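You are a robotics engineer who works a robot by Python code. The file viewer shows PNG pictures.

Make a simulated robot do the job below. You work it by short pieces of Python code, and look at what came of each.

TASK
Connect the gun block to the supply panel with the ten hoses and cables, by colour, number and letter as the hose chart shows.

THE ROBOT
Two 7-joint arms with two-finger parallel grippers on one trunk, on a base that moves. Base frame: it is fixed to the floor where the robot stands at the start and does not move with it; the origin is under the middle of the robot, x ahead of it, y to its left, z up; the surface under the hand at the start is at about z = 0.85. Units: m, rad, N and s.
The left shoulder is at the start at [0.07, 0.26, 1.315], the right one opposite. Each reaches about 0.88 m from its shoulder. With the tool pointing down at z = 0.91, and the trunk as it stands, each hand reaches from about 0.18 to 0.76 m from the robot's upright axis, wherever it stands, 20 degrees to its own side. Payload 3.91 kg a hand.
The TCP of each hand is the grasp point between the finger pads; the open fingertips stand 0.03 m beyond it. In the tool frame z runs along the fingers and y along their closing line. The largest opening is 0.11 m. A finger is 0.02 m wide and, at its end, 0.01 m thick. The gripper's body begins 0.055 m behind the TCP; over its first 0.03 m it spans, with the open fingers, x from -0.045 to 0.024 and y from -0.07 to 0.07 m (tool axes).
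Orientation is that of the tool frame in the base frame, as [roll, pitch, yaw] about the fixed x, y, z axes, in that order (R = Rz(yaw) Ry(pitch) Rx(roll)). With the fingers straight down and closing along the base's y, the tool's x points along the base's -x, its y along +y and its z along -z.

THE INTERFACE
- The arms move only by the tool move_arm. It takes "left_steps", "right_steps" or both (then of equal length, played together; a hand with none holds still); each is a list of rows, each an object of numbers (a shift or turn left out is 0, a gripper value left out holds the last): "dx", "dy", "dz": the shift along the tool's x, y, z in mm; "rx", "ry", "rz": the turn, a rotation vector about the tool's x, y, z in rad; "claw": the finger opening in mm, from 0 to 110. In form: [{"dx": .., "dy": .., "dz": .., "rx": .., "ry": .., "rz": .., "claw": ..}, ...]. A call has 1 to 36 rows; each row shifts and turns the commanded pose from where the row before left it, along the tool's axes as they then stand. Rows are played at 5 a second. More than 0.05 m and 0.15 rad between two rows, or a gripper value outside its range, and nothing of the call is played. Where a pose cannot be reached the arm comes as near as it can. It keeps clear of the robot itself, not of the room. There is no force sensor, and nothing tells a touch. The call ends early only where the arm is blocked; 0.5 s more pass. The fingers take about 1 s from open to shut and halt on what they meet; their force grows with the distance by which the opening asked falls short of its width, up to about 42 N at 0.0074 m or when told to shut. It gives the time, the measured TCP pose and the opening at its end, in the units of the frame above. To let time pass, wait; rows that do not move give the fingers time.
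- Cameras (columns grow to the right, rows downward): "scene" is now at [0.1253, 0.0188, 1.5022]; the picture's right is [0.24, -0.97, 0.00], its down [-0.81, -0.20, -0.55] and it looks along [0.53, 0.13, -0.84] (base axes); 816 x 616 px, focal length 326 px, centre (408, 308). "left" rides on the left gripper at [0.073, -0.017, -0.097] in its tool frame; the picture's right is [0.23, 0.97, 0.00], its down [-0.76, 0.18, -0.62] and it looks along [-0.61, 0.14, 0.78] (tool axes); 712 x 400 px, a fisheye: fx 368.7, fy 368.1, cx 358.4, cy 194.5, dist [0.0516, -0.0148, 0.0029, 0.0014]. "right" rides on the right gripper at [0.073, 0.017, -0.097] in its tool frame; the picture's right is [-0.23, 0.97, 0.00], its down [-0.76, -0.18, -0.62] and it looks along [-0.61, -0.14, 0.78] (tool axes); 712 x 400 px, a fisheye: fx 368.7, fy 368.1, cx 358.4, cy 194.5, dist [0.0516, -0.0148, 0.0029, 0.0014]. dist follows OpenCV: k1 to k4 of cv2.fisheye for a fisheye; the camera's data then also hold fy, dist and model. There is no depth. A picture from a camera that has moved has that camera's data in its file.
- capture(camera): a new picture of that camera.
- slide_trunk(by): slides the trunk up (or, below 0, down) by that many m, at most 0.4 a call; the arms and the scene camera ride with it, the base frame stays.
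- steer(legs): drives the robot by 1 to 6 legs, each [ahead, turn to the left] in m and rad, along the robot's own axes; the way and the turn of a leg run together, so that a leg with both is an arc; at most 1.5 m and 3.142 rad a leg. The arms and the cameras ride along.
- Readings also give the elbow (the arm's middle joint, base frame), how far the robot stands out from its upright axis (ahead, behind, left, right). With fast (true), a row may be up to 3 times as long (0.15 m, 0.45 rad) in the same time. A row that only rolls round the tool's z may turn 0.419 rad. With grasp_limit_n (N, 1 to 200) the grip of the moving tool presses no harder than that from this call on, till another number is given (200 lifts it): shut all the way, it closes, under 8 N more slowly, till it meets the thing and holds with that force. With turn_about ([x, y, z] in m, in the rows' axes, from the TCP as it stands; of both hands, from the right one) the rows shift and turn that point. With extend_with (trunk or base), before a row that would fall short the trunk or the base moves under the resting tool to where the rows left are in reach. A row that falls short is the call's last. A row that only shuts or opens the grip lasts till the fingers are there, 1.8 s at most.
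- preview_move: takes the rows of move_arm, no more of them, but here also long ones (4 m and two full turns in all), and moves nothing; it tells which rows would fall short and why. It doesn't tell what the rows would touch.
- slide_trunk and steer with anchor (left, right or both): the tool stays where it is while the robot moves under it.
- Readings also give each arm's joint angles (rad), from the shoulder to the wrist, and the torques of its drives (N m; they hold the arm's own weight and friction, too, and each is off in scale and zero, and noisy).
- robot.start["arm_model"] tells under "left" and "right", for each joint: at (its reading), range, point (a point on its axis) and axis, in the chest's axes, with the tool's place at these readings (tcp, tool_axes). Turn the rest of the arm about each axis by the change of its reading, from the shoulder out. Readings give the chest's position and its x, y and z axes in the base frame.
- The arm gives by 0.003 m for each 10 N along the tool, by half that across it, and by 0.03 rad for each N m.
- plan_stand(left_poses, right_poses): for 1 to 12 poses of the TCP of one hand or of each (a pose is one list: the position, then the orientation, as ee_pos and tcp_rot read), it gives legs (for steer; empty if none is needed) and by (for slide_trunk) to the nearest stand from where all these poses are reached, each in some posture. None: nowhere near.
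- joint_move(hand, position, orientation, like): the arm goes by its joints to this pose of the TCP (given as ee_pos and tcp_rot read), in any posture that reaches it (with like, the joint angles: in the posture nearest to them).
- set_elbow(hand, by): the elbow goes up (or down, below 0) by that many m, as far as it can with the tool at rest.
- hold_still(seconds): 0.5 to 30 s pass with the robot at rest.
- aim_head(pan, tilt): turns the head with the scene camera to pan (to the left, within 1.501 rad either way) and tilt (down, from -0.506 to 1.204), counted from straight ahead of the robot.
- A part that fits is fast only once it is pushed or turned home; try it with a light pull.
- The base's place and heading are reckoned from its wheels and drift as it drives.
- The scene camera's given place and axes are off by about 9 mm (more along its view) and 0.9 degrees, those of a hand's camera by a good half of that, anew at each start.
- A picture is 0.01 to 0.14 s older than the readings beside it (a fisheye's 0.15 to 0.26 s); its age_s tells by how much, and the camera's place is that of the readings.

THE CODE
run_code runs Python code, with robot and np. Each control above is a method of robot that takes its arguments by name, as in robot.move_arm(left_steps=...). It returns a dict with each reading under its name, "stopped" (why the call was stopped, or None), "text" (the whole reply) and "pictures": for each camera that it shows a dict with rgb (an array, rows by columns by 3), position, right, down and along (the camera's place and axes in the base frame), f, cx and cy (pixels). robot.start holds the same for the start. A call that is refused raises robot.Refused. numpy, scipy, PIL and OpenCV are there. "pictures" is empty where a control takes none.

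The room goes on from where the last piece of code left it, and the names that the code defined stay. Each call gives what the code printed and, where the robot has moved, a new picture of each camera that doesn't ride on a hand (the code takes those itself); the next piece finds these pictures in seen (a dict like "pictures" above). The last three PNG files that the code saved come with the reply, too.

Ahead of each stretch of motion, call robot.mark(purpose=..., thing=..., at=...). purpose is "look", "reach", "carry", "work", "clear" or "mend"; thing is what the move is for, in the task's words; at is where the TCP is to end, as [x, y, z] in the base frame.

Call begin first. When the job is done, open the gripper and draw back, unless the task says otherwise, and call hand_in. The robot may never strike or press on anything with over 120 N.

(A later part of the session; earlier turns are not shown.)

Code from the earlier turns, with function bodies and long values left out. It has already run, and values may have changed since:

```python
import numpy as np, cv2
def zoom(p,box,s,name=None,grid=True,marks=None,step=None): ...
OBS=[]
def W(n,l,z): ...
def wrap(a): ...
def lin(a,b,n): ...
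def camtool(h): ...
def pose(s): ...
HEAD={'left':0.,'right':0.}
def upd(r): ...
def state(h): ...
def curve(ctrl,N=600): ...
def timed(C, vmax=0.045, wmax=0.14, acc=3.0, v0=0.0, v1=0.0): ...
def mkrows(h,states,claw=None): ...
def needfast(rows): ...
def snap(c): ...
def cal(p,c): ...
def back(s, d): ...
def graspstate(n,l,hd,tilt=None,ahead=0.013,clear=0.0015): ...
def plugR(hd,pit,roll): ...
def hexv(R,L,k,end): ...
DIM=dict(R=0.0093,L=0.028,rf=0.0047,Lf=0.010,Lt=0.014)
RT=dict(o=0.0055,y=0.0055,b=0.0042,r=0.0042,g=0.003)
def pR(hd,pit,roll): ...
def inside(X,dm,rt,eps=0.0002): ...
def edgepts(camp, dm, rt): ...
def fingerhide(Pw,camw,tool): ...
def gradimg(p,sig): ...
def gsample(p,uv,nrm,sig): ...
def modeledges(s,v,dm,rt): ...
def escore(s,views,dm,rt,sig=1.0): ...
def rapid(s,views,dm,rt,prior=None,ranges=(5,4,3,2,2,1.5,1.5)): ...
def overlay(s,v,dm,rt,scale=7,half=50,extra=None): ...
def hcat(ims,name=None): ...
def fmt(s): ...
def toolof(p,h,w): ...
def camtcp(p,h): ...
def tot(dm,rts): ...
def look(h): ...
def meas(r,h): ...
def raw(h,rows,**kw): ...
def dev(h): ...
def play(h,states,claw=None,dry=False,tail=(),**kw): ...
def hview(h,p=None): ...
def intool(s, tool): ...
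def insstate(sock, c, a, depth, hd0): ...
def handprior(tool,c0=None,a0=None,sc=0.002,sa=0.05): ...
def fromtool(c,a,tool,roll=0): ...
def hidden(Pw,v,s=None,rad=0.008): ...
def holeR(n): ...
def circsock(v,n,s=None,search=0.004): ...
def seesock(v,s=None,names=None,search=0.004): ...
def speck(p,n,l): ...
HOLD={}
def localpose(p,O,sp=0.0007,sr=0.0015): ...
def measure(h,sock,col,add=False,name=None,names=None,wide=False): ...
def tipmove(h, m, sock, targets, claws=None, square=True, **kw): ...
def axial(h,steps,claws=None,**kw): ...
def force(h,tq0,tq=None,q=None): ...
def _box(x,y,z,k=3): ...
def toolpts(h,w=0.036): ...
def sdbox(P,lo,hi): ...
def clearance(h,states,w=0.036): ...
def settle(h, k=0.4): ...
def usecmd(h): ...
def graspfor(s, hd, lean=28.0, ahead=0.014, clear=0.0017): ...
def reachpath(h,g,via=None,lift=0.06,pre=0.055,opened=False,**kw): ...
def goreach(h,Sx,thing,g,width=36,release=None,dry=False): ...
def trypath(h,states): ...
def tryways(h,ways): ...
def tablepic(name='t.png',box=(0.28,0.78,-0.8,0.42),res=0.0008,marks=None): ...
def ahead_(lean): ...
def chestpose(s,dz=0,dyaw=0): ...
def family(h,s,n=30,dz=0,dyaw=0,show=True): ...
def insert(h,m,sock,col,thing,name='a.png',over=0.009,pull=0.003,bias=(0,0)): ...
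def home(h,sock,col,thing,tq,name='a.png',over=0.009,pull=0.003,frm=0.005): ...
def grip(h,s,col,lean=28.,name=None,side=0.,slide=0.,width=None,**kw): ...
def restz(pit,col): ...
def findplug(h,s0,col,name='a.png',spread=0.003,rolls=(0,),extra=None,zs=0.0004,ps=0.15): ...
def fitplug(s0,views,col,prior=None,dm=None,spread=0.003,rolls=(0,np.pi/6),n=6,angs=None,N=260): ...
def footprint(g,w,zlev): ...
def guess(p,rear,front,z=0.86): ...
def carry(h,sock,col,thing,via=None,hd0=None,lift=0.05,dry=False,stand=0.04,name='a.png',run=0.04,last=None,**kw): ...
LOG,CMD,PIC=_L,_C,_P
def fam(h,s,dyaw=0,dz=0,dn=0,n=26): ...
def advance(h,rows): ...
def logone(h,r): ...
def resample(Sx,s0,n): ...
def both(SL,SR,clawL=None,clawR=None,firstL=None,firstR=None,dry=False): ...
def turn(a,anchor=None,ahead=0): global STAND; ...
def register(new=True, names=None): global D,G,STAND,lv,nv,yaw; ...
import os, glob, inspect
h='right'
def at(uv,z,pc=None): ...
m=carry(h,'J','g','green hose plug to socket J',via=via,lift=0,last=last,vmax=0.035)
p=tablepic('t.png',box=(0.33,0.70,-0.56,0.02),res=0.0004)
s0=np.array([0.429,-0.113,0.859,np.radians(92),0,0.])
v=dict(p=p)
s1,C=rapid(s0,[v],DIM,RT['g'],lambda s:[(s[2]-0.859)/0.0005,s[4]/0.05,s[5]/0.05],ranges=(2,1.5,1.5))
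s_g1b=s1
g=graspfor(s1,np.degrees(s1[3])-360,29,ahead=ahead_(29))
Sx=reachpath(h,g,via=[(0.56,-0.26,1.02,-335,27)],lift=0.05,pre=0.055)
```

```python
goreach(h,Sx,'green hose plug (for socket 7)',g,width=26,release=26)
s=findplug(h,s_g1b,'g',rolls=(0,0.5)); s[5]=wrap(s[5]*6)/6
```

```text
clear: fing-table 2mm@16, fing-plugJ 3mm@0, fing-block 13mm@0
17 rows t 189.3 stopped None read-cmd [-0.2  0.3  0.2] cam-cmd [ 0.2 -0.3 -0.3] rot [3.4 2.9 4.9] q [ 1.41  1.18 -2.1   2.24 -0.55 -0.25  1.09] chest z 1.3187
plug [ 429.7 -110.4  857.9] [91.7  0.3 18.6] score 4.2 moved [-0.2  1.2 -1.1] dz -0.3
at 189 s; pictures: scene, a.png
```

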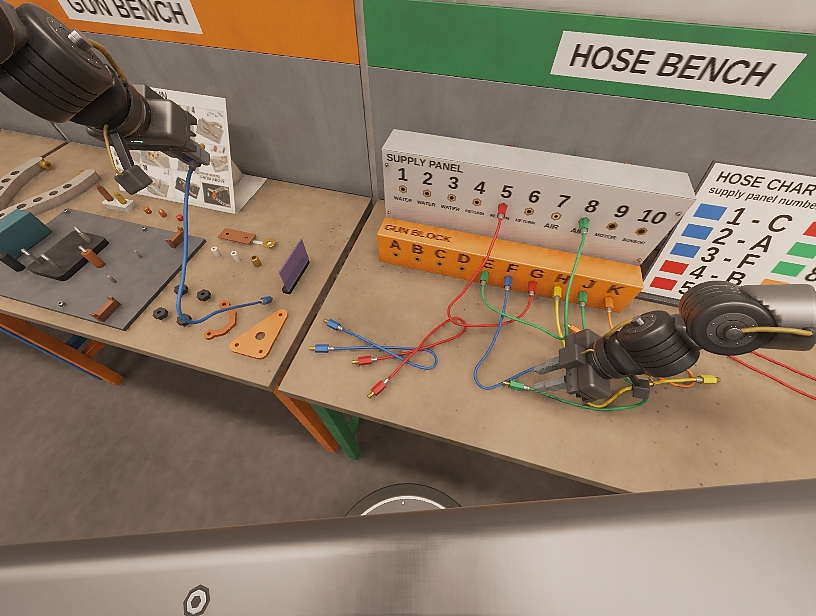

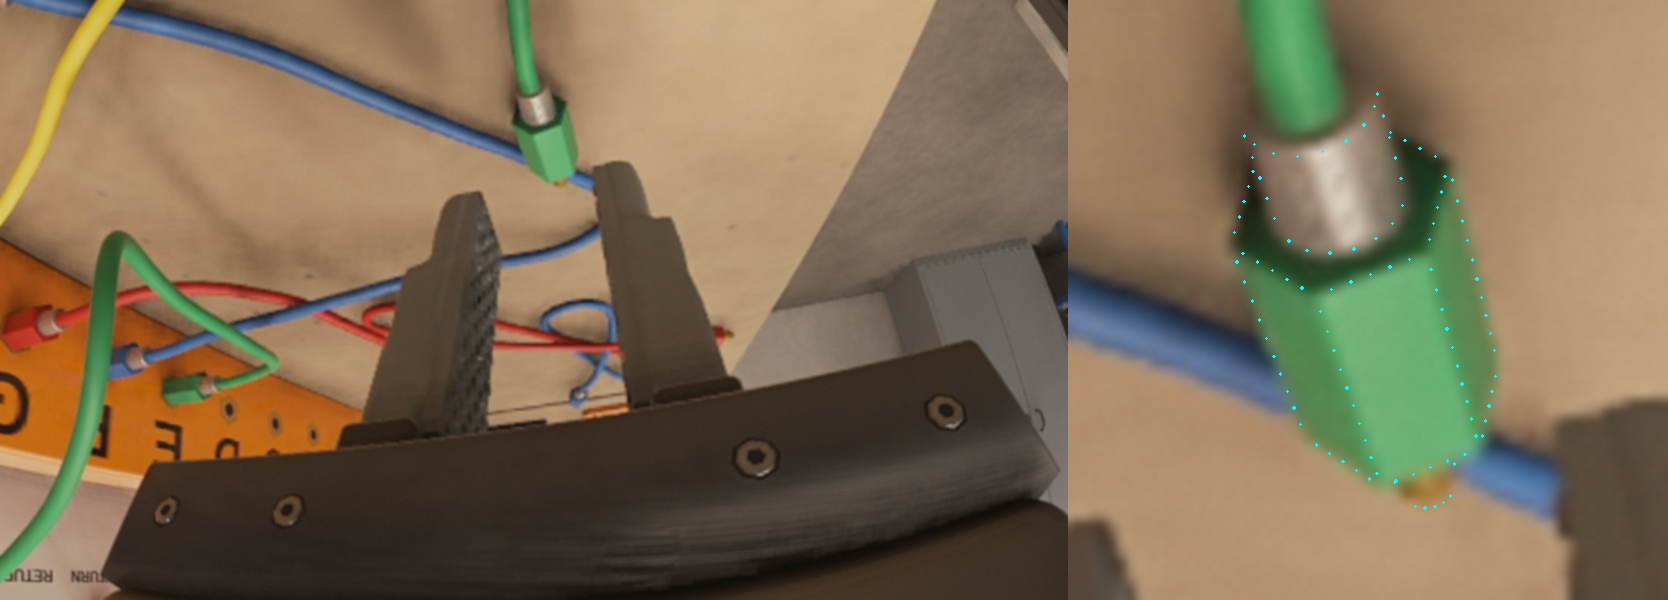

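```python
ok=grip(h,s,'g',lean=29,name='a.png',slide=0.012,side=0.0015); print(ok)
```

```text
right 8 rows t 191.7 stopped None at [ 429.6 -125.4  883.5] [-268.2   29.4] err [ 0.9 -0.4  1.2] grip 0.0172 q [ 1.29  1.06 -2.12  2.15 -0.41 -0.32  1.05] chest z 1.3161 
    read-cmd [1.7 0.8 0.8] cam-cmd [ 1.3 -0.8  0.8] rot [ 5.5  0.4 -1.5]
in hand [ 0.   0.1 28.2] lean 28.0 roll 1.4 planned [-0.8  0.  28.5] score 3.5
True
at 192 s; pictures: scene, a.png
```

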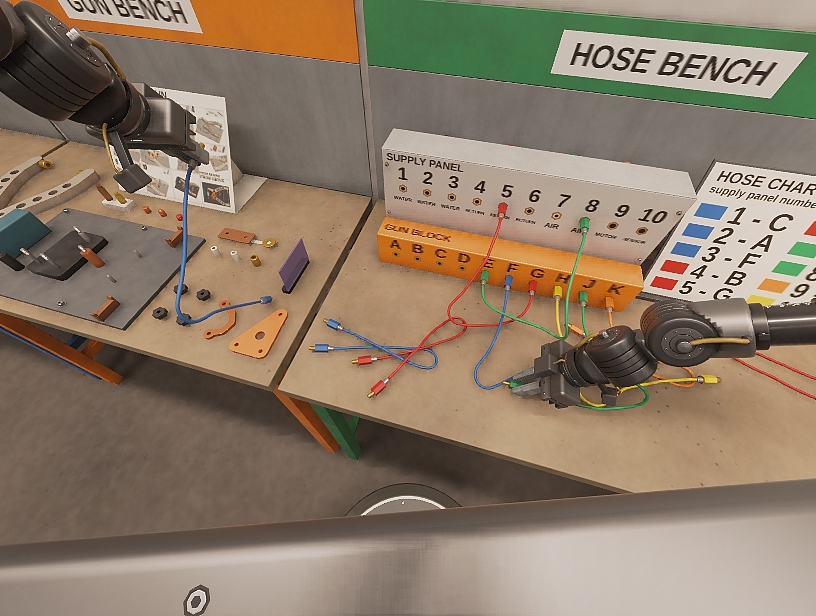

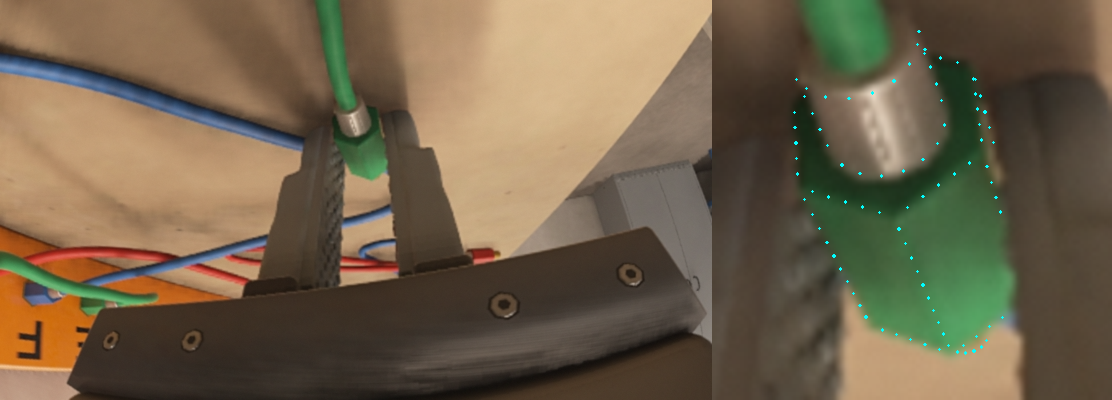

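```python
m=carry(h,'7','g','green hose plug to panel socket 7',via=[(0.48,-0.12,1.06,-305,26),(0.58,-0.119,1.085,-350,28)],lift=0.06)
```

```text
clear: fing-panel 5mm@16, body-panel 15mm@16, fing-table 29mm@0
   -> (row 13: joint 5, 7 at its end (1 is at the shoulder); short by 0.026 m and 0.14 rad; another posture of the arm reaches the last pose; with extend_with the robot looks for a place from which the rows n rows 1
17 rows
at 192 s; pictures: scene
```

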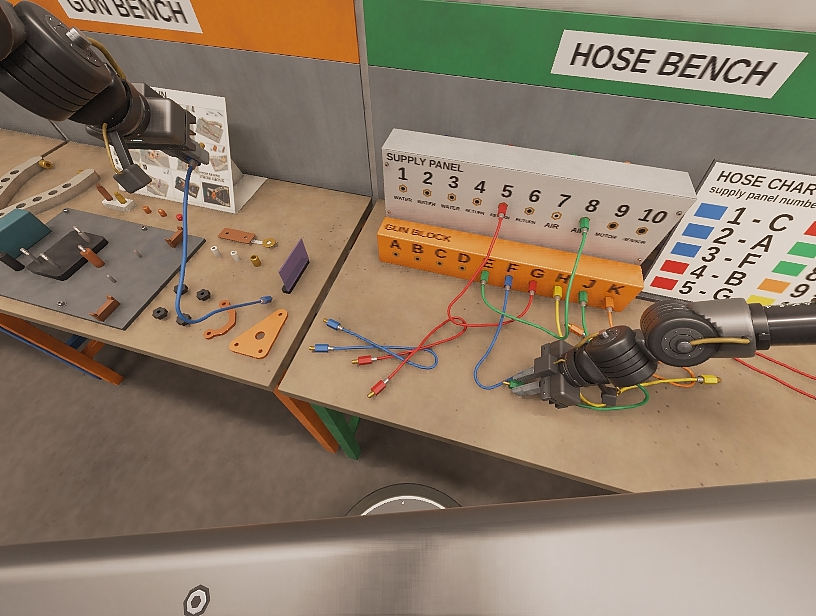

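```python
for via in [[(0.50,-0.12,1.04,-295,26),(0.61,-0.119,1.075,-335,28)],[(0.50,-0.12,1.03,-300,28),(0.61,-0.125,1.07,-340,30)]]:
    Sx=carry(h,'7','g','green hose plug to panel socket 7',via=via,lift=0.06,dry=True,run=0.03)
```

```text
clear: fing-panel 5mm@15, body-panel 15mm@15, fing-table 30mm@0
   -> every row is in reach
16 rows
clear: fing-panel 5mm@15, body-panel 15mm@15, fing-table 29mm@0
   -> every row is in reach
16 rows
at 192 s; pictures: scene
```

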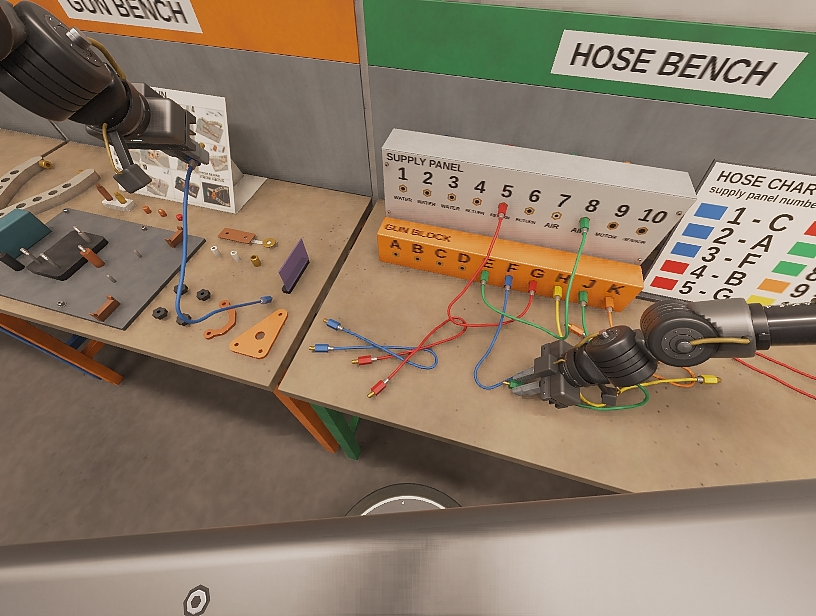

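```python
m=carry(h,'7','g','green hose plug to panel socket 7',via=[(0.50,-0.12,1.04,-295,26),(0.61,-0.119,1.075,-335,28)],lift=0.06,run=0.03)
```

```text
clear: fing-panel 5mm@15, body-panel 15mm@15, fing-table 30mm@0
   -> every row is in reach
right 16 rows t 195.4 stopped None at [ 690.  -119.3 1066.8] [-359.9   28.2] err [-1.   0.4  1.7] grip 0.0172 q [ 1.83  0.71 -2.04  1.78 -1.15 -0.35  2.95] chest z 1.3156 
    read-cmd [-0.9  0.4  1.3] cam-cmd [-1.   0.4  1.7] rot [ 0.3 -4.5 -3. ]
sockets off l,z: 4(0.4,-0.5|r4.71 n48 c0.30) 6(0.8,-0.3|r4.79 n48 c0.28) 7(0.7,-0.3|r3.43 n35 c0.25) 9(0.6,-0.1|r5.95 n46 c0.33) 10(0.6,-0.0|r5.97 n47 c0.38)
in hand [ 0.2  0.1 27.9] lean 28.9 side 0.0 | tip-socket [-26.1  -0.3   1.8] plug yaw,pitch,roll [ 0.2 -0.7  0.4] | pic corr [-0.9  0.4 -0.   0.1  1.1  1.1]
at 195 s; pictures: scene, a.png
```

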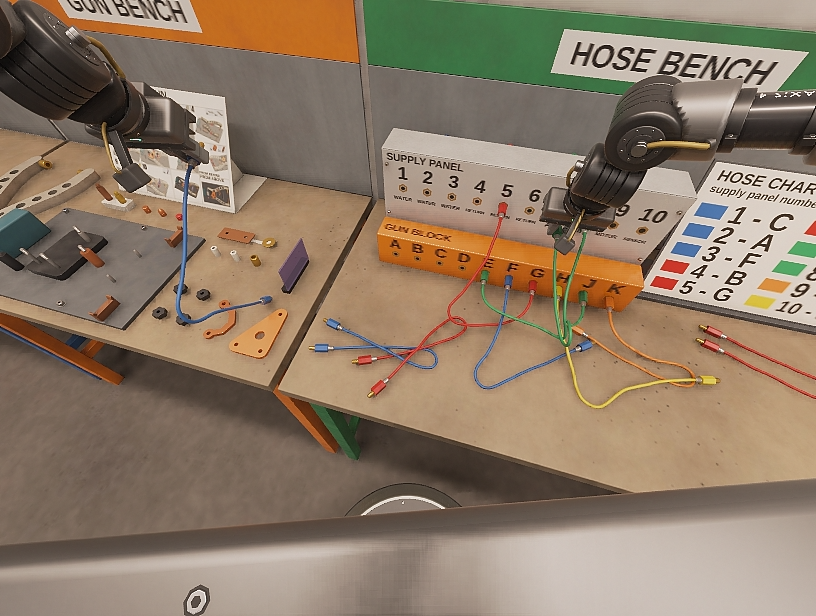

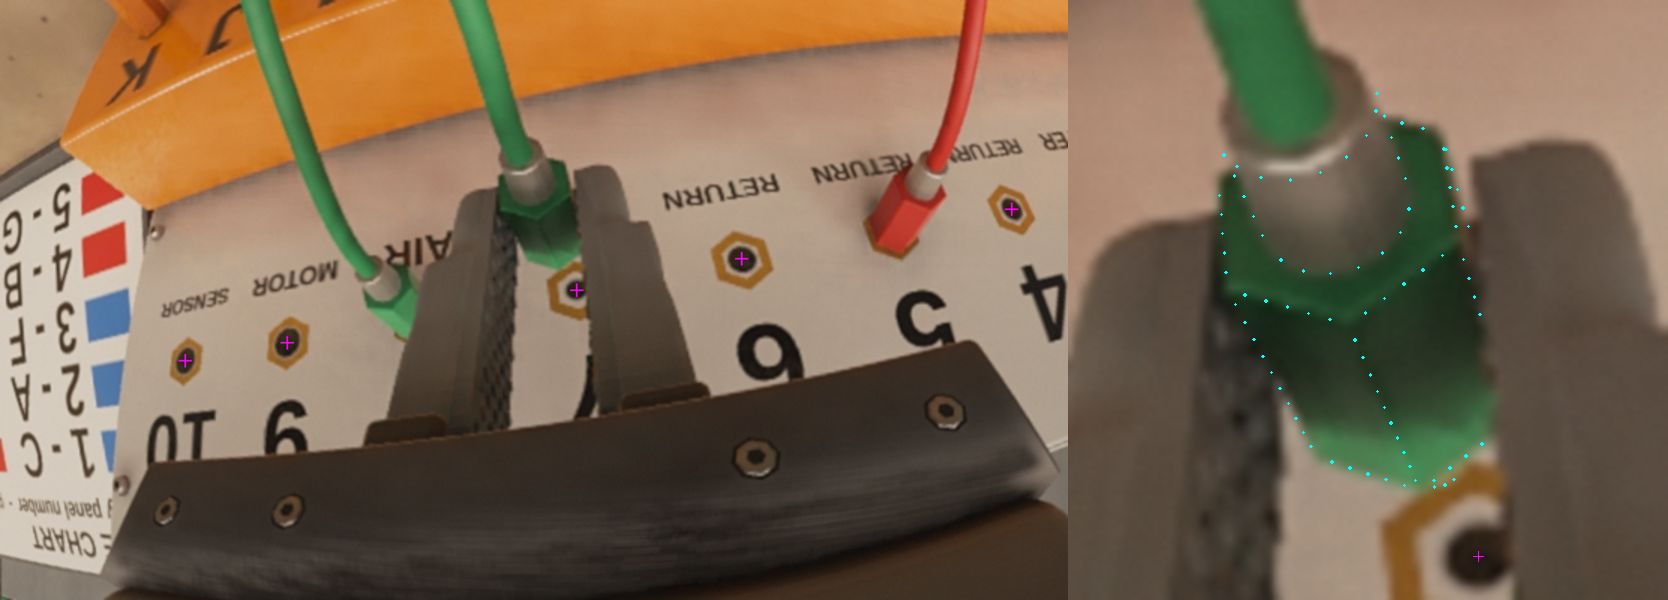

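```python
ok,m3=insert(h,m,'7','g','the green plug',pull=0.0035,bias=(0.0001,0.0005))
```

```text
t 196.8 stopped None read-cmd [-1.6 -0.2  1.3] cam-cmd [-1.7 -0.5  1.6] rot [-5.3  4.5 -3.4] tq [14.68, -1.4, 7.14, -3.85, 0.53, -1.22, -0.05]
sockets off l,z: 6(0.5,0.4|r4.86 n48 c0.34) 9(-0.2,0.3|r6.07 n45 c0.39) 10(-0.6,0.3|r6.01 n47 c0.40)
in hand [ 0.4  0.2 27.4] lean 28.6 side 0.1 | tip-socket [3.8 0.1 0.1] plug yaw,pitch,roll [ 0.3 -0.1  1.8] | pic corr [-0.3 -0.3  0.8  0.2  0.2 -0.6]
  entered: force [ 3.8  0.1 -1.3]
t 198.3 stopped None read-cmd [-7.5  0.1  0.9] cam-cmd [-7.7 -0.5  1.4] rot [-0.8 17.3  0.5] tq [19.07, -0.29, 8.77, -10.29, 2.17, -5.28, -0.02] grip 0.0172
sockets off l,z: 6(-0.2,0.3|r4.85 n48 c0.34) 9(0.3,0.5|r6.06 n48 c0.39) 10(0.5,0.6|r6.02 n46 c0.43)
in hand [ 0.3  0.4 27.3] lean 28.0 side 0.2 | tip-socket [14.7  0.3  0.4] plug yaw,pitch,roll [-0.  -0.3  3.2] | pic corr [ 0.  -0.2 -0.2  0.3 -0.1  0.8]
  pressed: force [25.7 -0.5 -1.8]
t 199.2 stopped None read-cmd [ 4.3  0.2 -0.5] cam-cmd [4.6 0.2 1.4] rot [-2.5 -8.3  6.3] tq [14.56, -1.59, 6.79, -0.03, 0.3, 0.54, -0.05] grip 0.0172
sockets off l,z: 6(0.3,1.3|r4.81 n48 c0.35) 9(1.5,1.2|r6.00 n48 c0.39) 10(1.9,1.2|r5.98 n46 c0.42)
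in hand [-0.1  0.2 27.8] lean 27.6 side 0.1 | tip-socket [15.2  0.   0.6] plug yaw,pitch,roll [-0.4  1.6 -0.1] | pic corr [-0.7 -0.9 -0.4  0.5 -0.6 -0.4]
  pulled: force [-6.7  1.4  1.2]
HOLDS
at 199 s; pictures: scene, a.png
```

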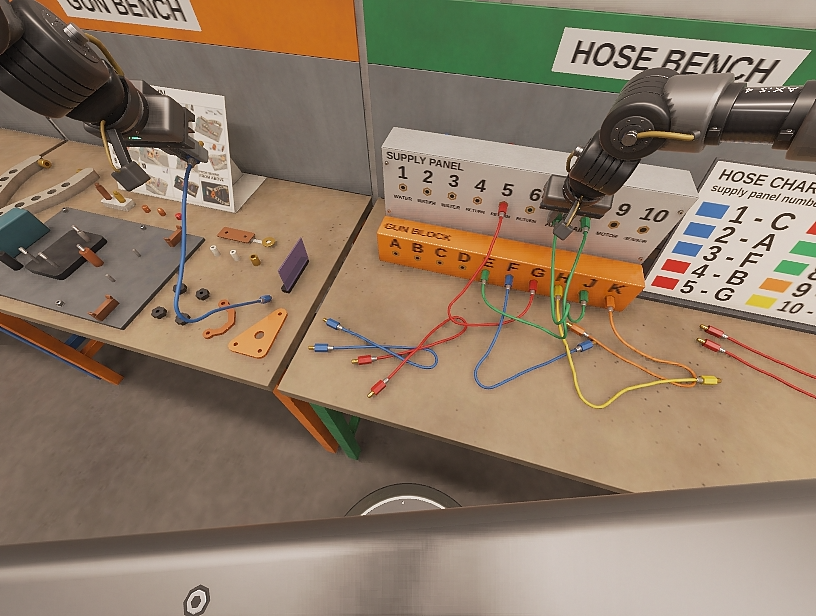

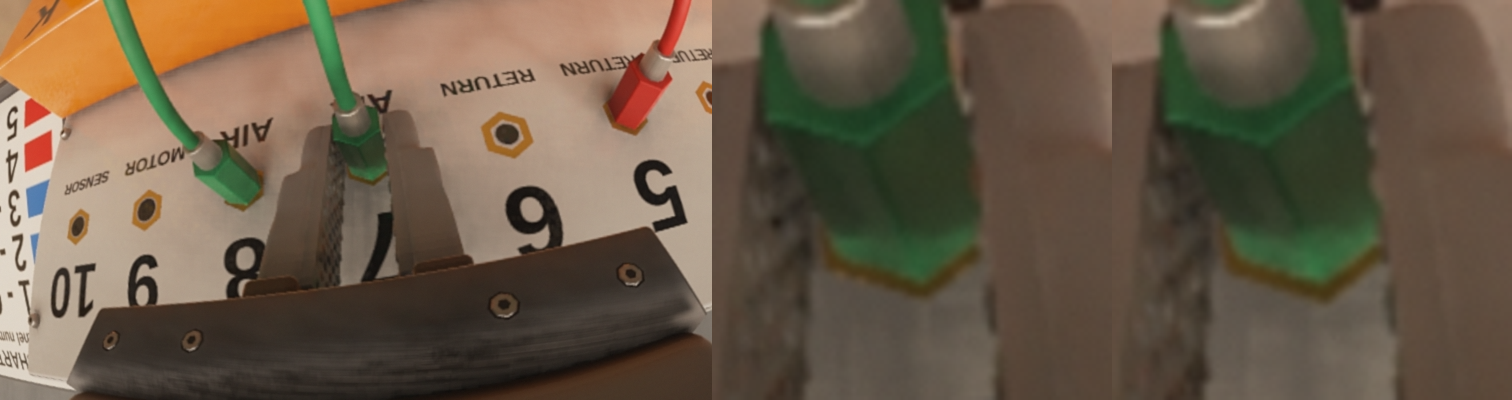

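```python
p=tablepic('t.png',box=(0.38,0.72,-0.56,-0.05),res=0.0004)
zoom(p,(520,260,640,380),8,'a.png',grid=False)
```

```text
at 199 s; pictures: t.png, a.png
```

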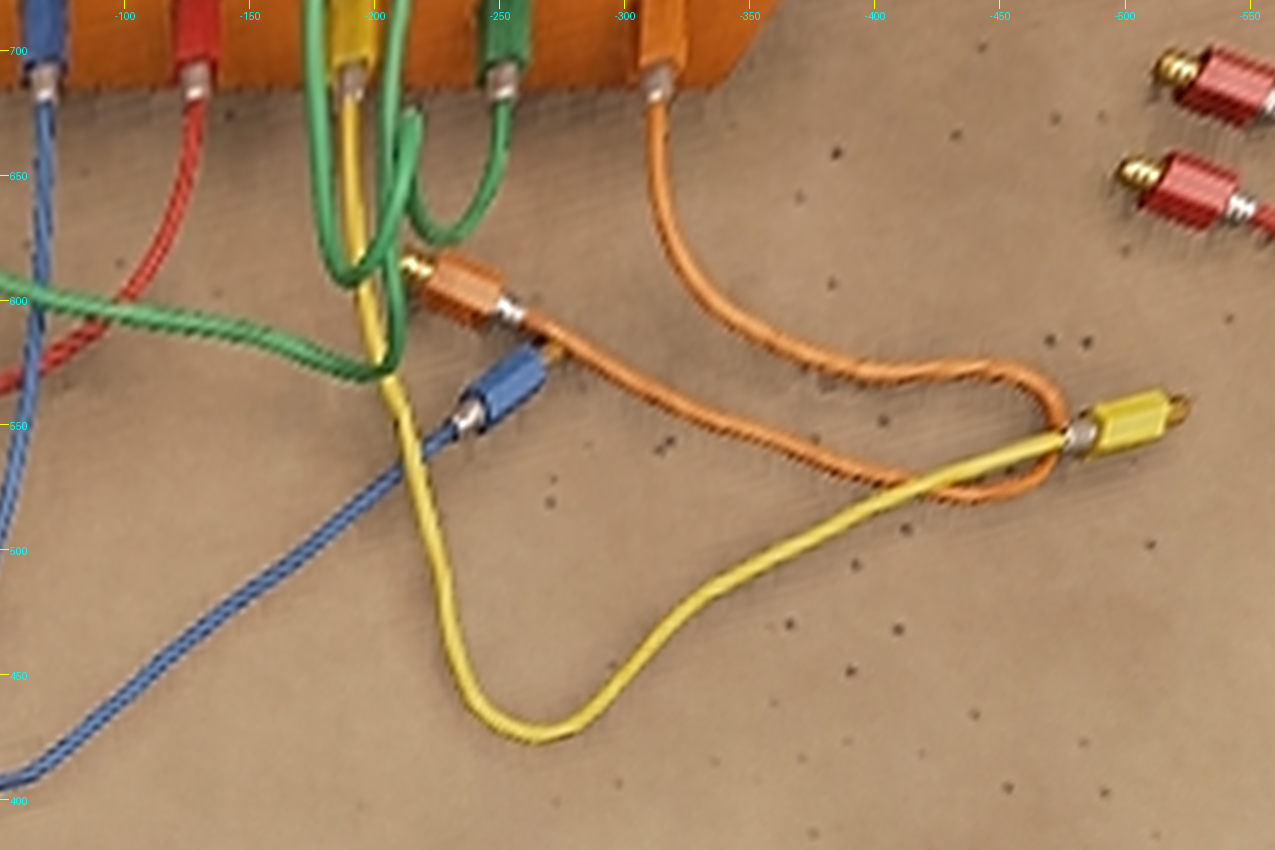

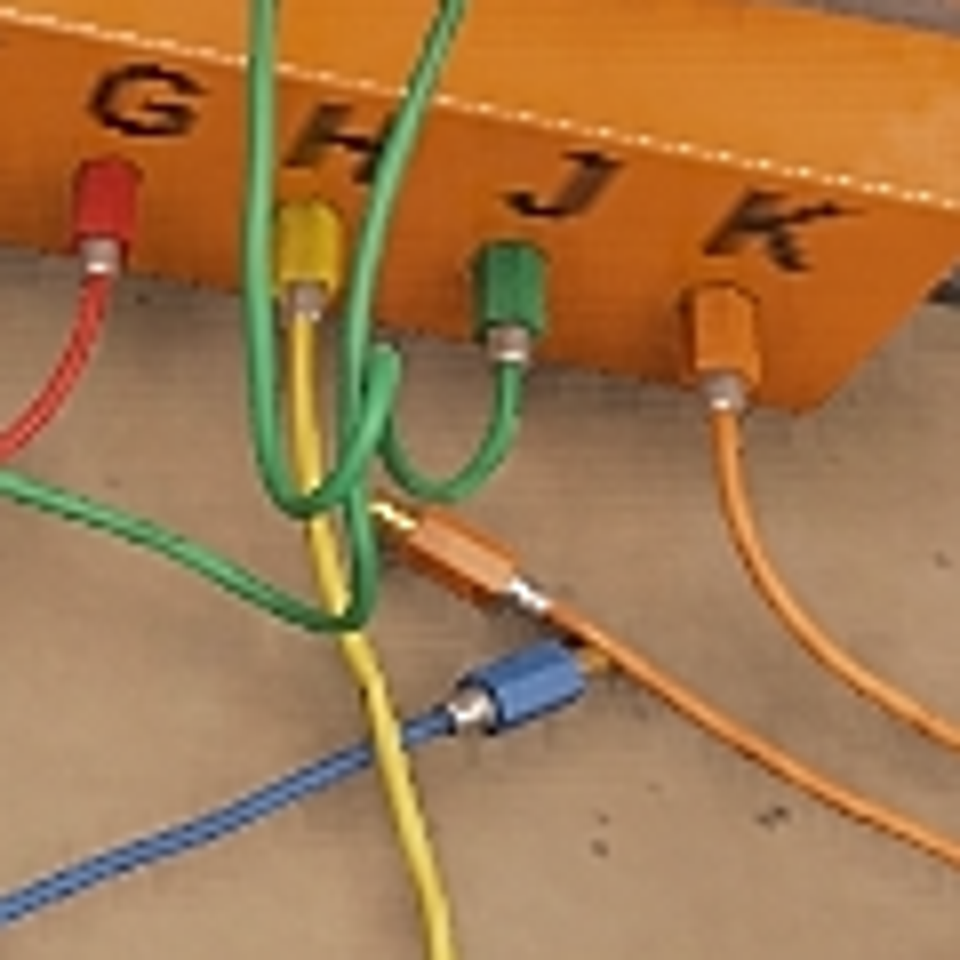

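```python
s0=np.array([0.605,-0.235,0.859,np.radians(70),0,0.])
s1,C=rapid(s0,[dict(p=p)],DIM,RT['o'],lambda s:[(s[2]-0.859)/0.0005,s[4]/0.05,s[5]/0.05],ranges=(2,1.5,1.5)); print(fmt(s1))
s_o1b=s1
g=graspfor(s1,np.degrees(s1[3])-360,29,ahead=ahead_(29))
Sx=reachpath(h,g,via=[(0.63,-0.21,1.13,-330,27),(0.575,-0.31,1.06,-298,28)],lift=0.04,pre=0.055)
print(np.round(Sx,3))
goreach(h,Sx,'orange cable plug (for socket 9)',g,width=28,release=28,dry=True)
```

```text
[ 603.4 -234.3  859. ] [67.2 -0.3 -1.2]
[[   0.723   -0.12     1.071 -359.979   28.729]
 [   0.709   -0.126    1.088 -357.931   28.611]
 [   0.687   -0.145    1.105 -351.66    28.25 ]
 [   0.666   -0.168    1.116 -343.862   27.802]
 [   0.647   -0.192    1.119 -336.058   27.474]
 [   0.63    -0.216    1.116 -328.248   27.328]
 [   0.614   -0.24     1.107 -320.437   27.354]
 [   0.6     -0.264    1.092 -312.628   27.543]
 [   0.587   -0.287    1.071 -304.822   27.819]
 [   0.577   -0.303    1.036 -297.278   28.195]
 [   0.578   -0.297    0.993 -294.151   28.549]
 [   0.582   -0.285    0.959 -293.069   28.703]
 [   0.586   -0.276    0.938 -292.822   28.738]
 [   0.588   -0.272    0.931 -292.803   28.741]]
clear: fing-table 2mm@14, fing-plug7 5mm@0, fing-panel 12mm@0
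15 rows every row is in reach
at 199 s; pictures: scene
```

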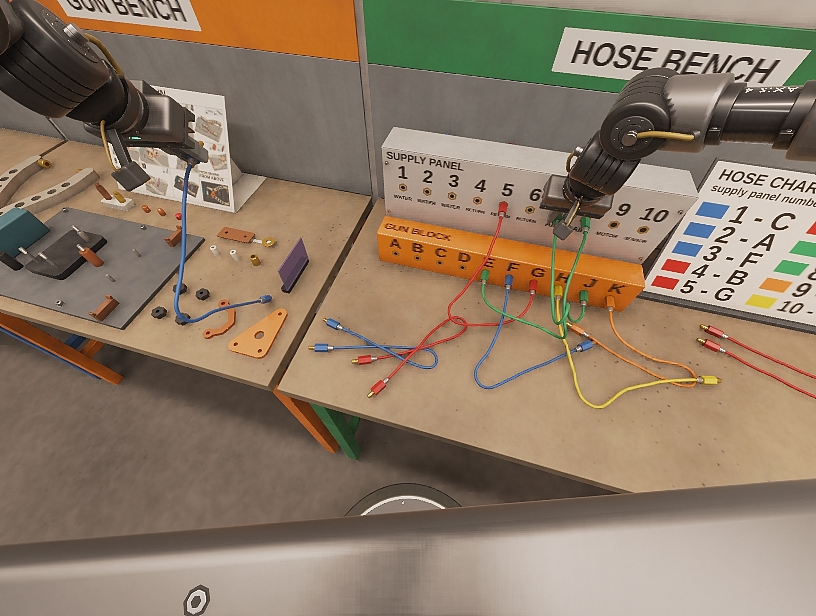

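```python
goreach(h,Sx,'orange cable plug (for socket 9)',g,width=28,release=28)
s=findplug(h,s_o1b,'o',rolls=(0,0.5)); s[5]=wrap(s[5]*6)/6
```

```text
clear: fing-table 2mm@14, fing-plug7 5mm@0, fing-panel 12mm@0
15 rows t 203.4 stopped None read-cmd [-0.5 -0.5 -1.7] cam-cmd [ 1.9 -0.8 -0.9] rot [-1.8  3.1  0.5] q [ 1.58  1.3  -2.19  1.8  -0.51  0.06  1.19] chest z 1.3145
plug [ 605.1 -235.5  857.8] [65.5  0.   1.2] score 3.9 moved [ 1.7 -1.2 -1.2] dz -0.3
at 203 s; pictures: scene, a.png
```

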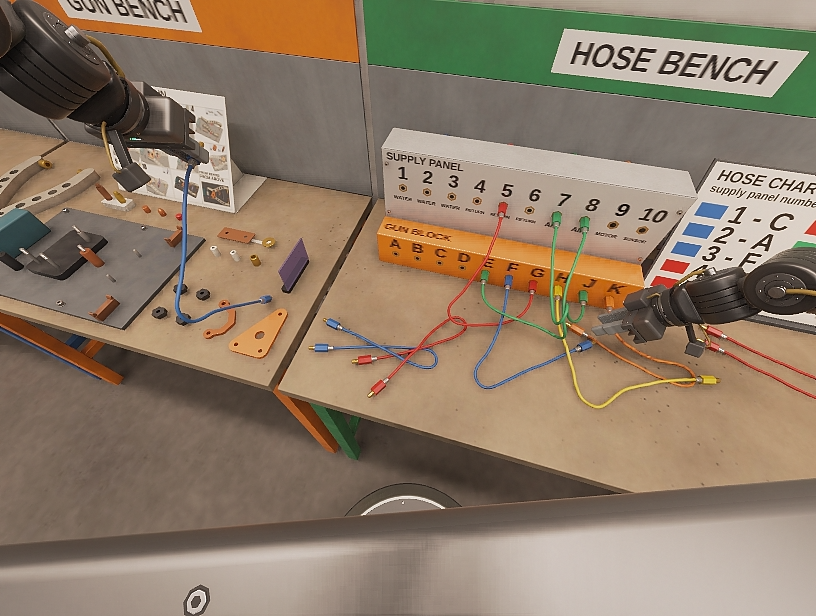

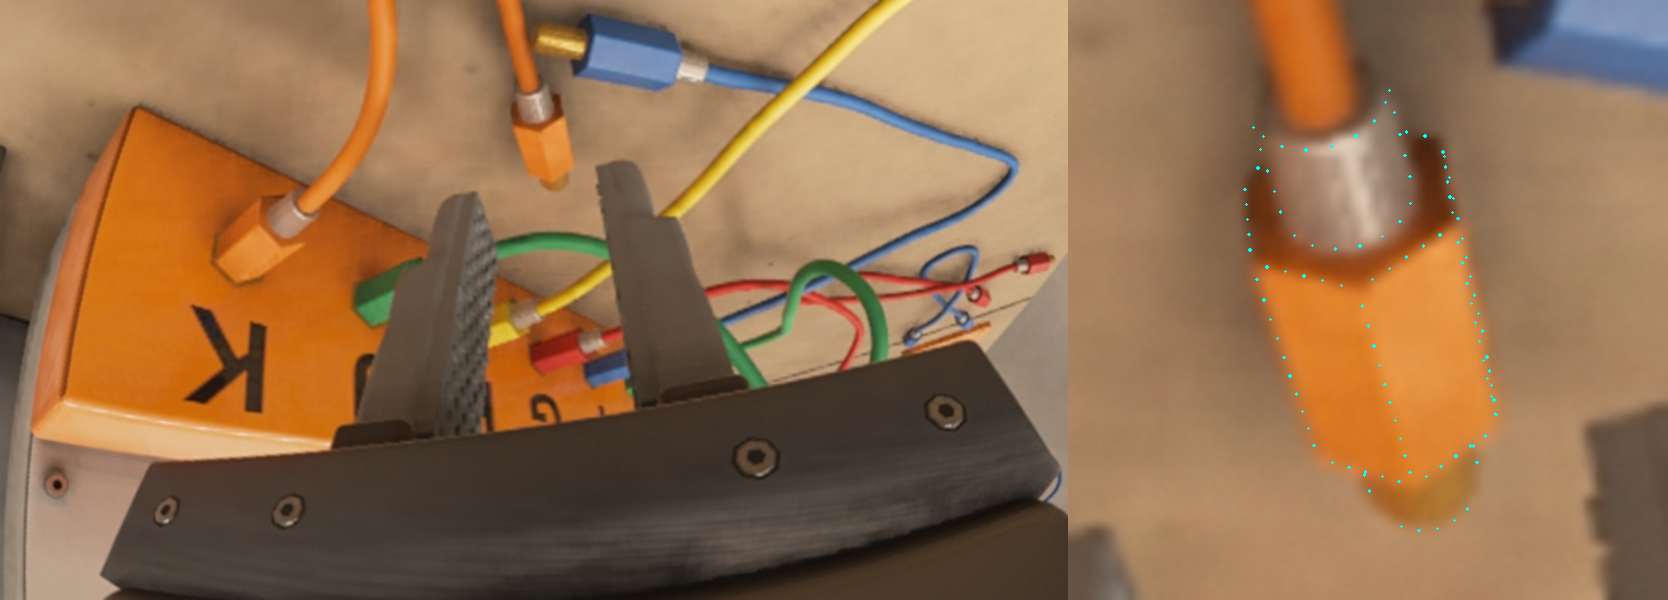

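```python
ok=grip(h,s,'o',lean=28,name='a.png',direct=True); print(ok)
```

```text
right 9 rows t 205.8 stopped None at [ 597.8 -248.2  884.6] [-294.4   28.2] err [-1.6  0.1  2.2] grip 0.0171 q [ 1.44  1.18 -2.18  1.72 -0.39  0.01  1.23] chest z 1.3145 
    read-cmd [ 0.3 -0.6  2.3] cam-cmd [-0.  -0.5  1.8] rot [-3.3 -1.1  0.4]
in hand [-0.5  0.3 29. ] lean 29.0 roll -0.3 planned [-0.8  0.  28.3] score 3.2
True
at 206 s; pictures: scene, a.png
```

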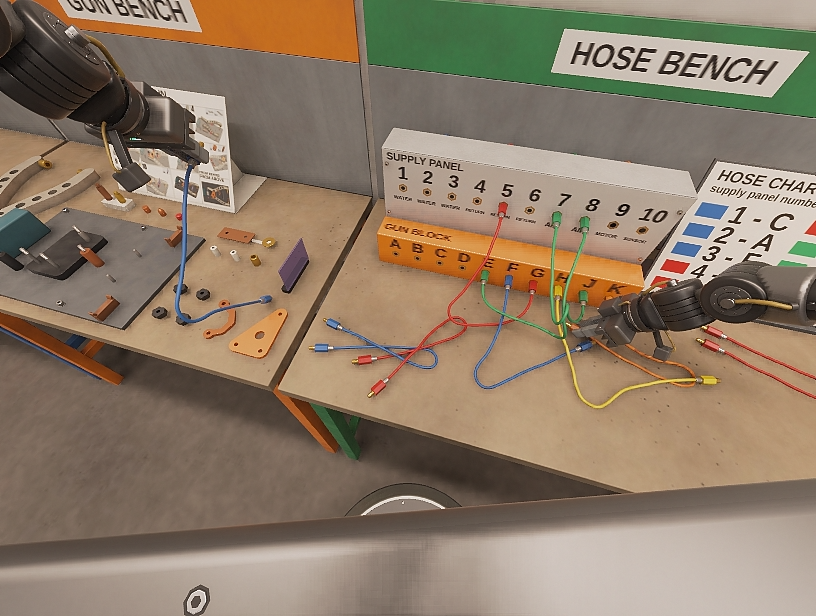

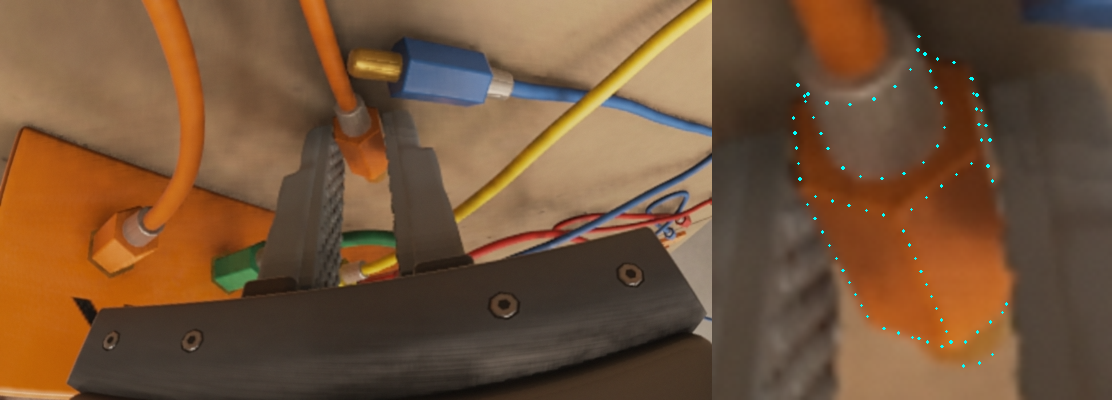

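```python
usecmd(h); s0=state(h)
via=[s0+np.r_[-0.012,-0.03,0.02,0,0],(0.565,-0.30,1.02,-315,28),(0.61,-0.25,1.075,-350,28)]
m=carry(h,'9','o','orange cable plug to panel socket 9',via=via,lift=0,run=0.035)
```

```text
clear: fing-panel 6mm@12, body-panel 17mm@12, fing-table 21mm@0
   -> every row is in reach
right 13 rows t 208.8 stopped None at [ 689.5 -237.4 1067. ] [-360.1   29. ] err [-0.2 -1.7  1.7] grip 0.0 q [ 1.8   1.04 -1.95  1.85 -1.14 -0.4   2.68] chest z 1.3158 
    read-cmd [-0.4 -1.7  0.5] cam-cmd [-0.2 -1.7  1.7] rot [ 0.6 -0.   0.5]
sockets off l,z: 6(-2.3,1.5|r4.67 n47 c0.25) 10(0.9,1.6|r6.01 n25 c0.32)
in hand [-0.8 -0.  28.7] lean 29.9 side -0.0 | tip-socket [-27.4  -2.1   1.1] plug yaw,pitch,roll [-0.1 -0.9 13.1] | pic corr [-0.5 -1.2 -1.9  1.   0.1  0.2]
at 209 s; pictures: scene, a.png
```

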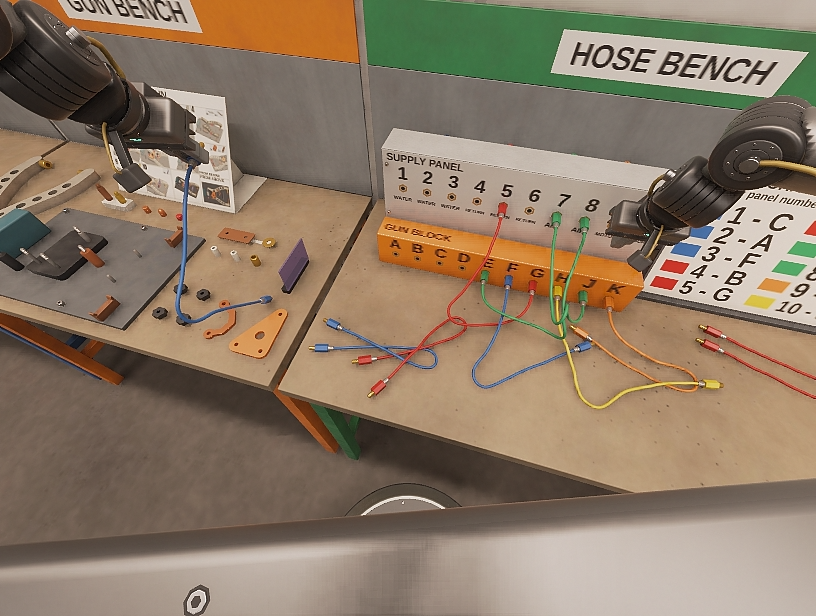

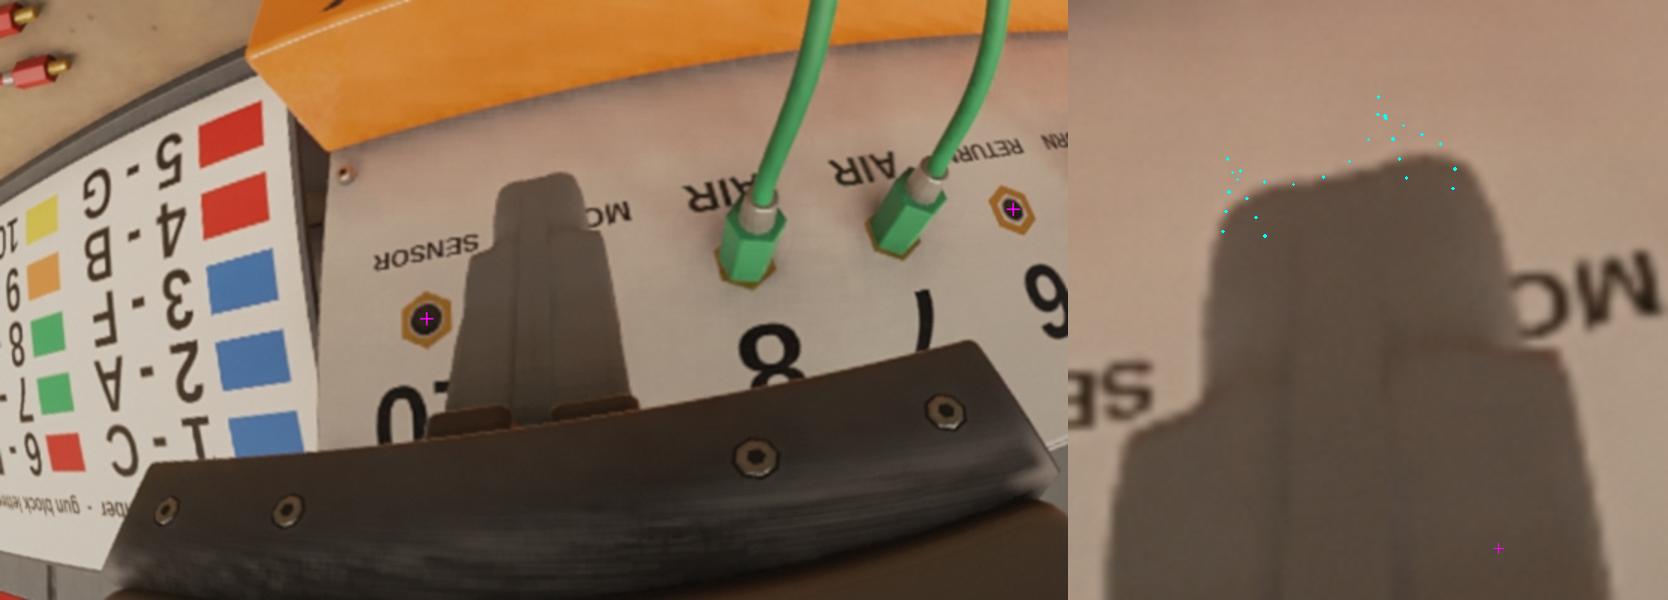

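```python
if OBS[-1]['p'] is PIC[h]: OBS.pop()
p=tablepic('t.png',box=(0.38,0.72,-0.56,-0.05),res=0.0004)
zoom(p,(520,260,640,380),8,'a.png',grid=False)
```

```text
at 209 s; pictures: t.png, a.png
```

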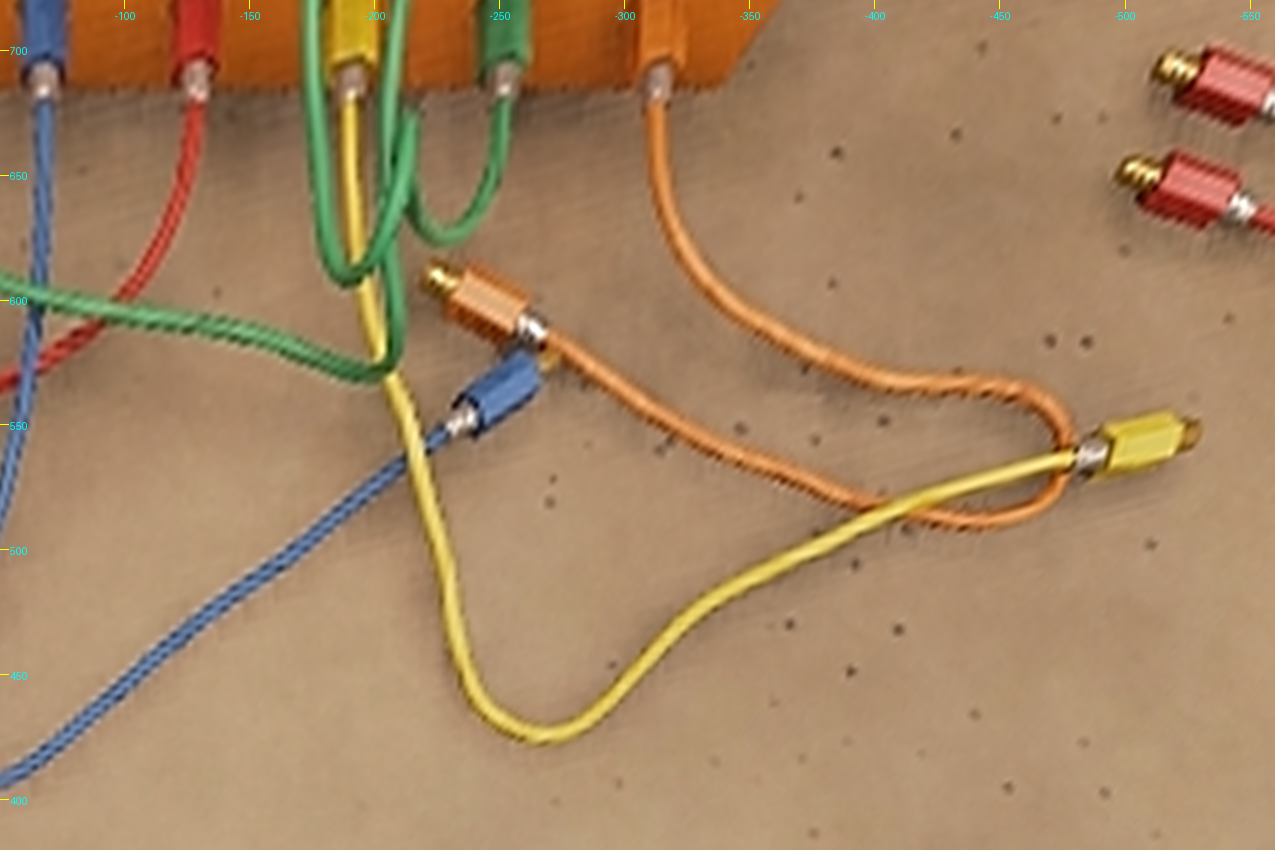

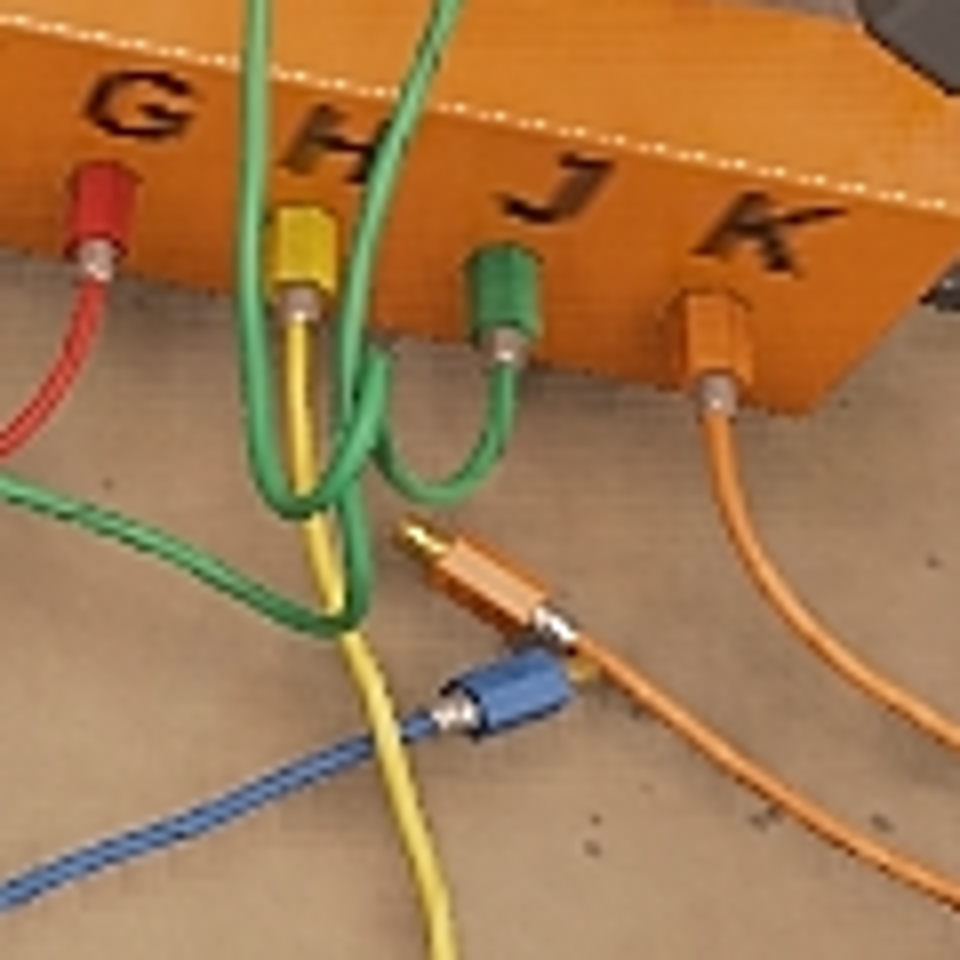

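```python
src='''
def goreach(h,Sx,thing,g,width=36,release=None,dry=False,purpose='reach'):
    usecmd(h); rows=mkrows(h,Sx,width if release is None else [release]*min(3,len(Sx))+[width]*(len(Sx)-3))
    if release is not None: rows=[{'claw':release}]+rows
    clearance(h,list(Sx)+[g],width/1000)
    o=robot.preview_move(**{h+'_steps':rows[-36:] if len(rows)<=36 else rows[1:]}); ok='every row is in reach' in o['text']
    if dry or not ok: print(len(rows),'rows',o['text'][:420]); return ok
    if release is not None and len(rows)>36:
        robot.mark(purpose='clear',thing='let go of the plug',at=CMD[h][0].tolist()); raw(h,rows[:1]); rows=rows[1:]
    robot.mark(purpose=purpose,thing=thing,at=W(*g[:3]).tolist())
    r=raw(h,rows); HEAD[h]=Sx[-1][3]; print(len(rows),'rows t',r['clock'],'stopped',r['stopped'],dev(h),'q',np.round(r[h+'_joint angles'],2),'chest z',r['chest position'][2]); settle(h); return True
def scenefit(p,n,l,hd,col,z=0.859):
    s1,C=rapid(np.array([n,l,z,np.radians(hd),0,0.]),[dict(p=p)],DIM,RT[col],lambda s:[(s[2]-z)/0.0005,s[4]/0.05,s[5]/0.05],ranges=(2,1.5,1.5)); print(fmt(s1)); return s1
def depth(h):
    # how far the plug's axis lies inside the pad at the pad's rear edge (mm)
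    c,a,_=HOLD[h]; return round(float(30-(c[2]+(0.01-c[0])*a[2]/a[0])*1e3),1)
'''
open('lib18.py','w').write(src); exec(src)
s_o1b=scenefit(p,0.598,-0.244,62,'o')
g=graspfor(s_o1b,np.degrees(s_o1b[3])-360,27,ahead=ahead_(27),clear=0.0003)
usecmd(h); s0=state(h)
Sx=timed(curve([s0,np.array((0.62,-0.26,1.07,-340,28)),np.array((0.565,-0.305,1.02,-302,27)),back(g,0.09),back(g,0.055)]))
goreach(h,Sx,'orange cable plug, slipped out',g,width=26,purpose='mend')
s=findplug(h,s_o1b,'o',rolls=(0,0.5)); s[5]=wrap(s[5]*6)/6
```

```text
[ 596.3 -243.2  859. ] [61.7  0.8  2.1]
clear: fing-table 1mm@12, fing-plug8 30mm@0, body-block 30mm@12
12 rows t 211.6 stopped None read-cmd [-2.4 -0.7  1.3] cam-cmd [-0.8 -0.7  0.2] rot [-2.4 -0.6  3. ] q [ 1.49  1.35 -2.08  1.86 -0.54 -0.03  1.26] chest z 1.3182
plug [ 598.  -244.8  858. ] [60.9  0.3 59.5] score 3.8 moved [ 1.7 -1.6 -0.9] dz -0.1
at 212 s; pictures: scene, a.png
```

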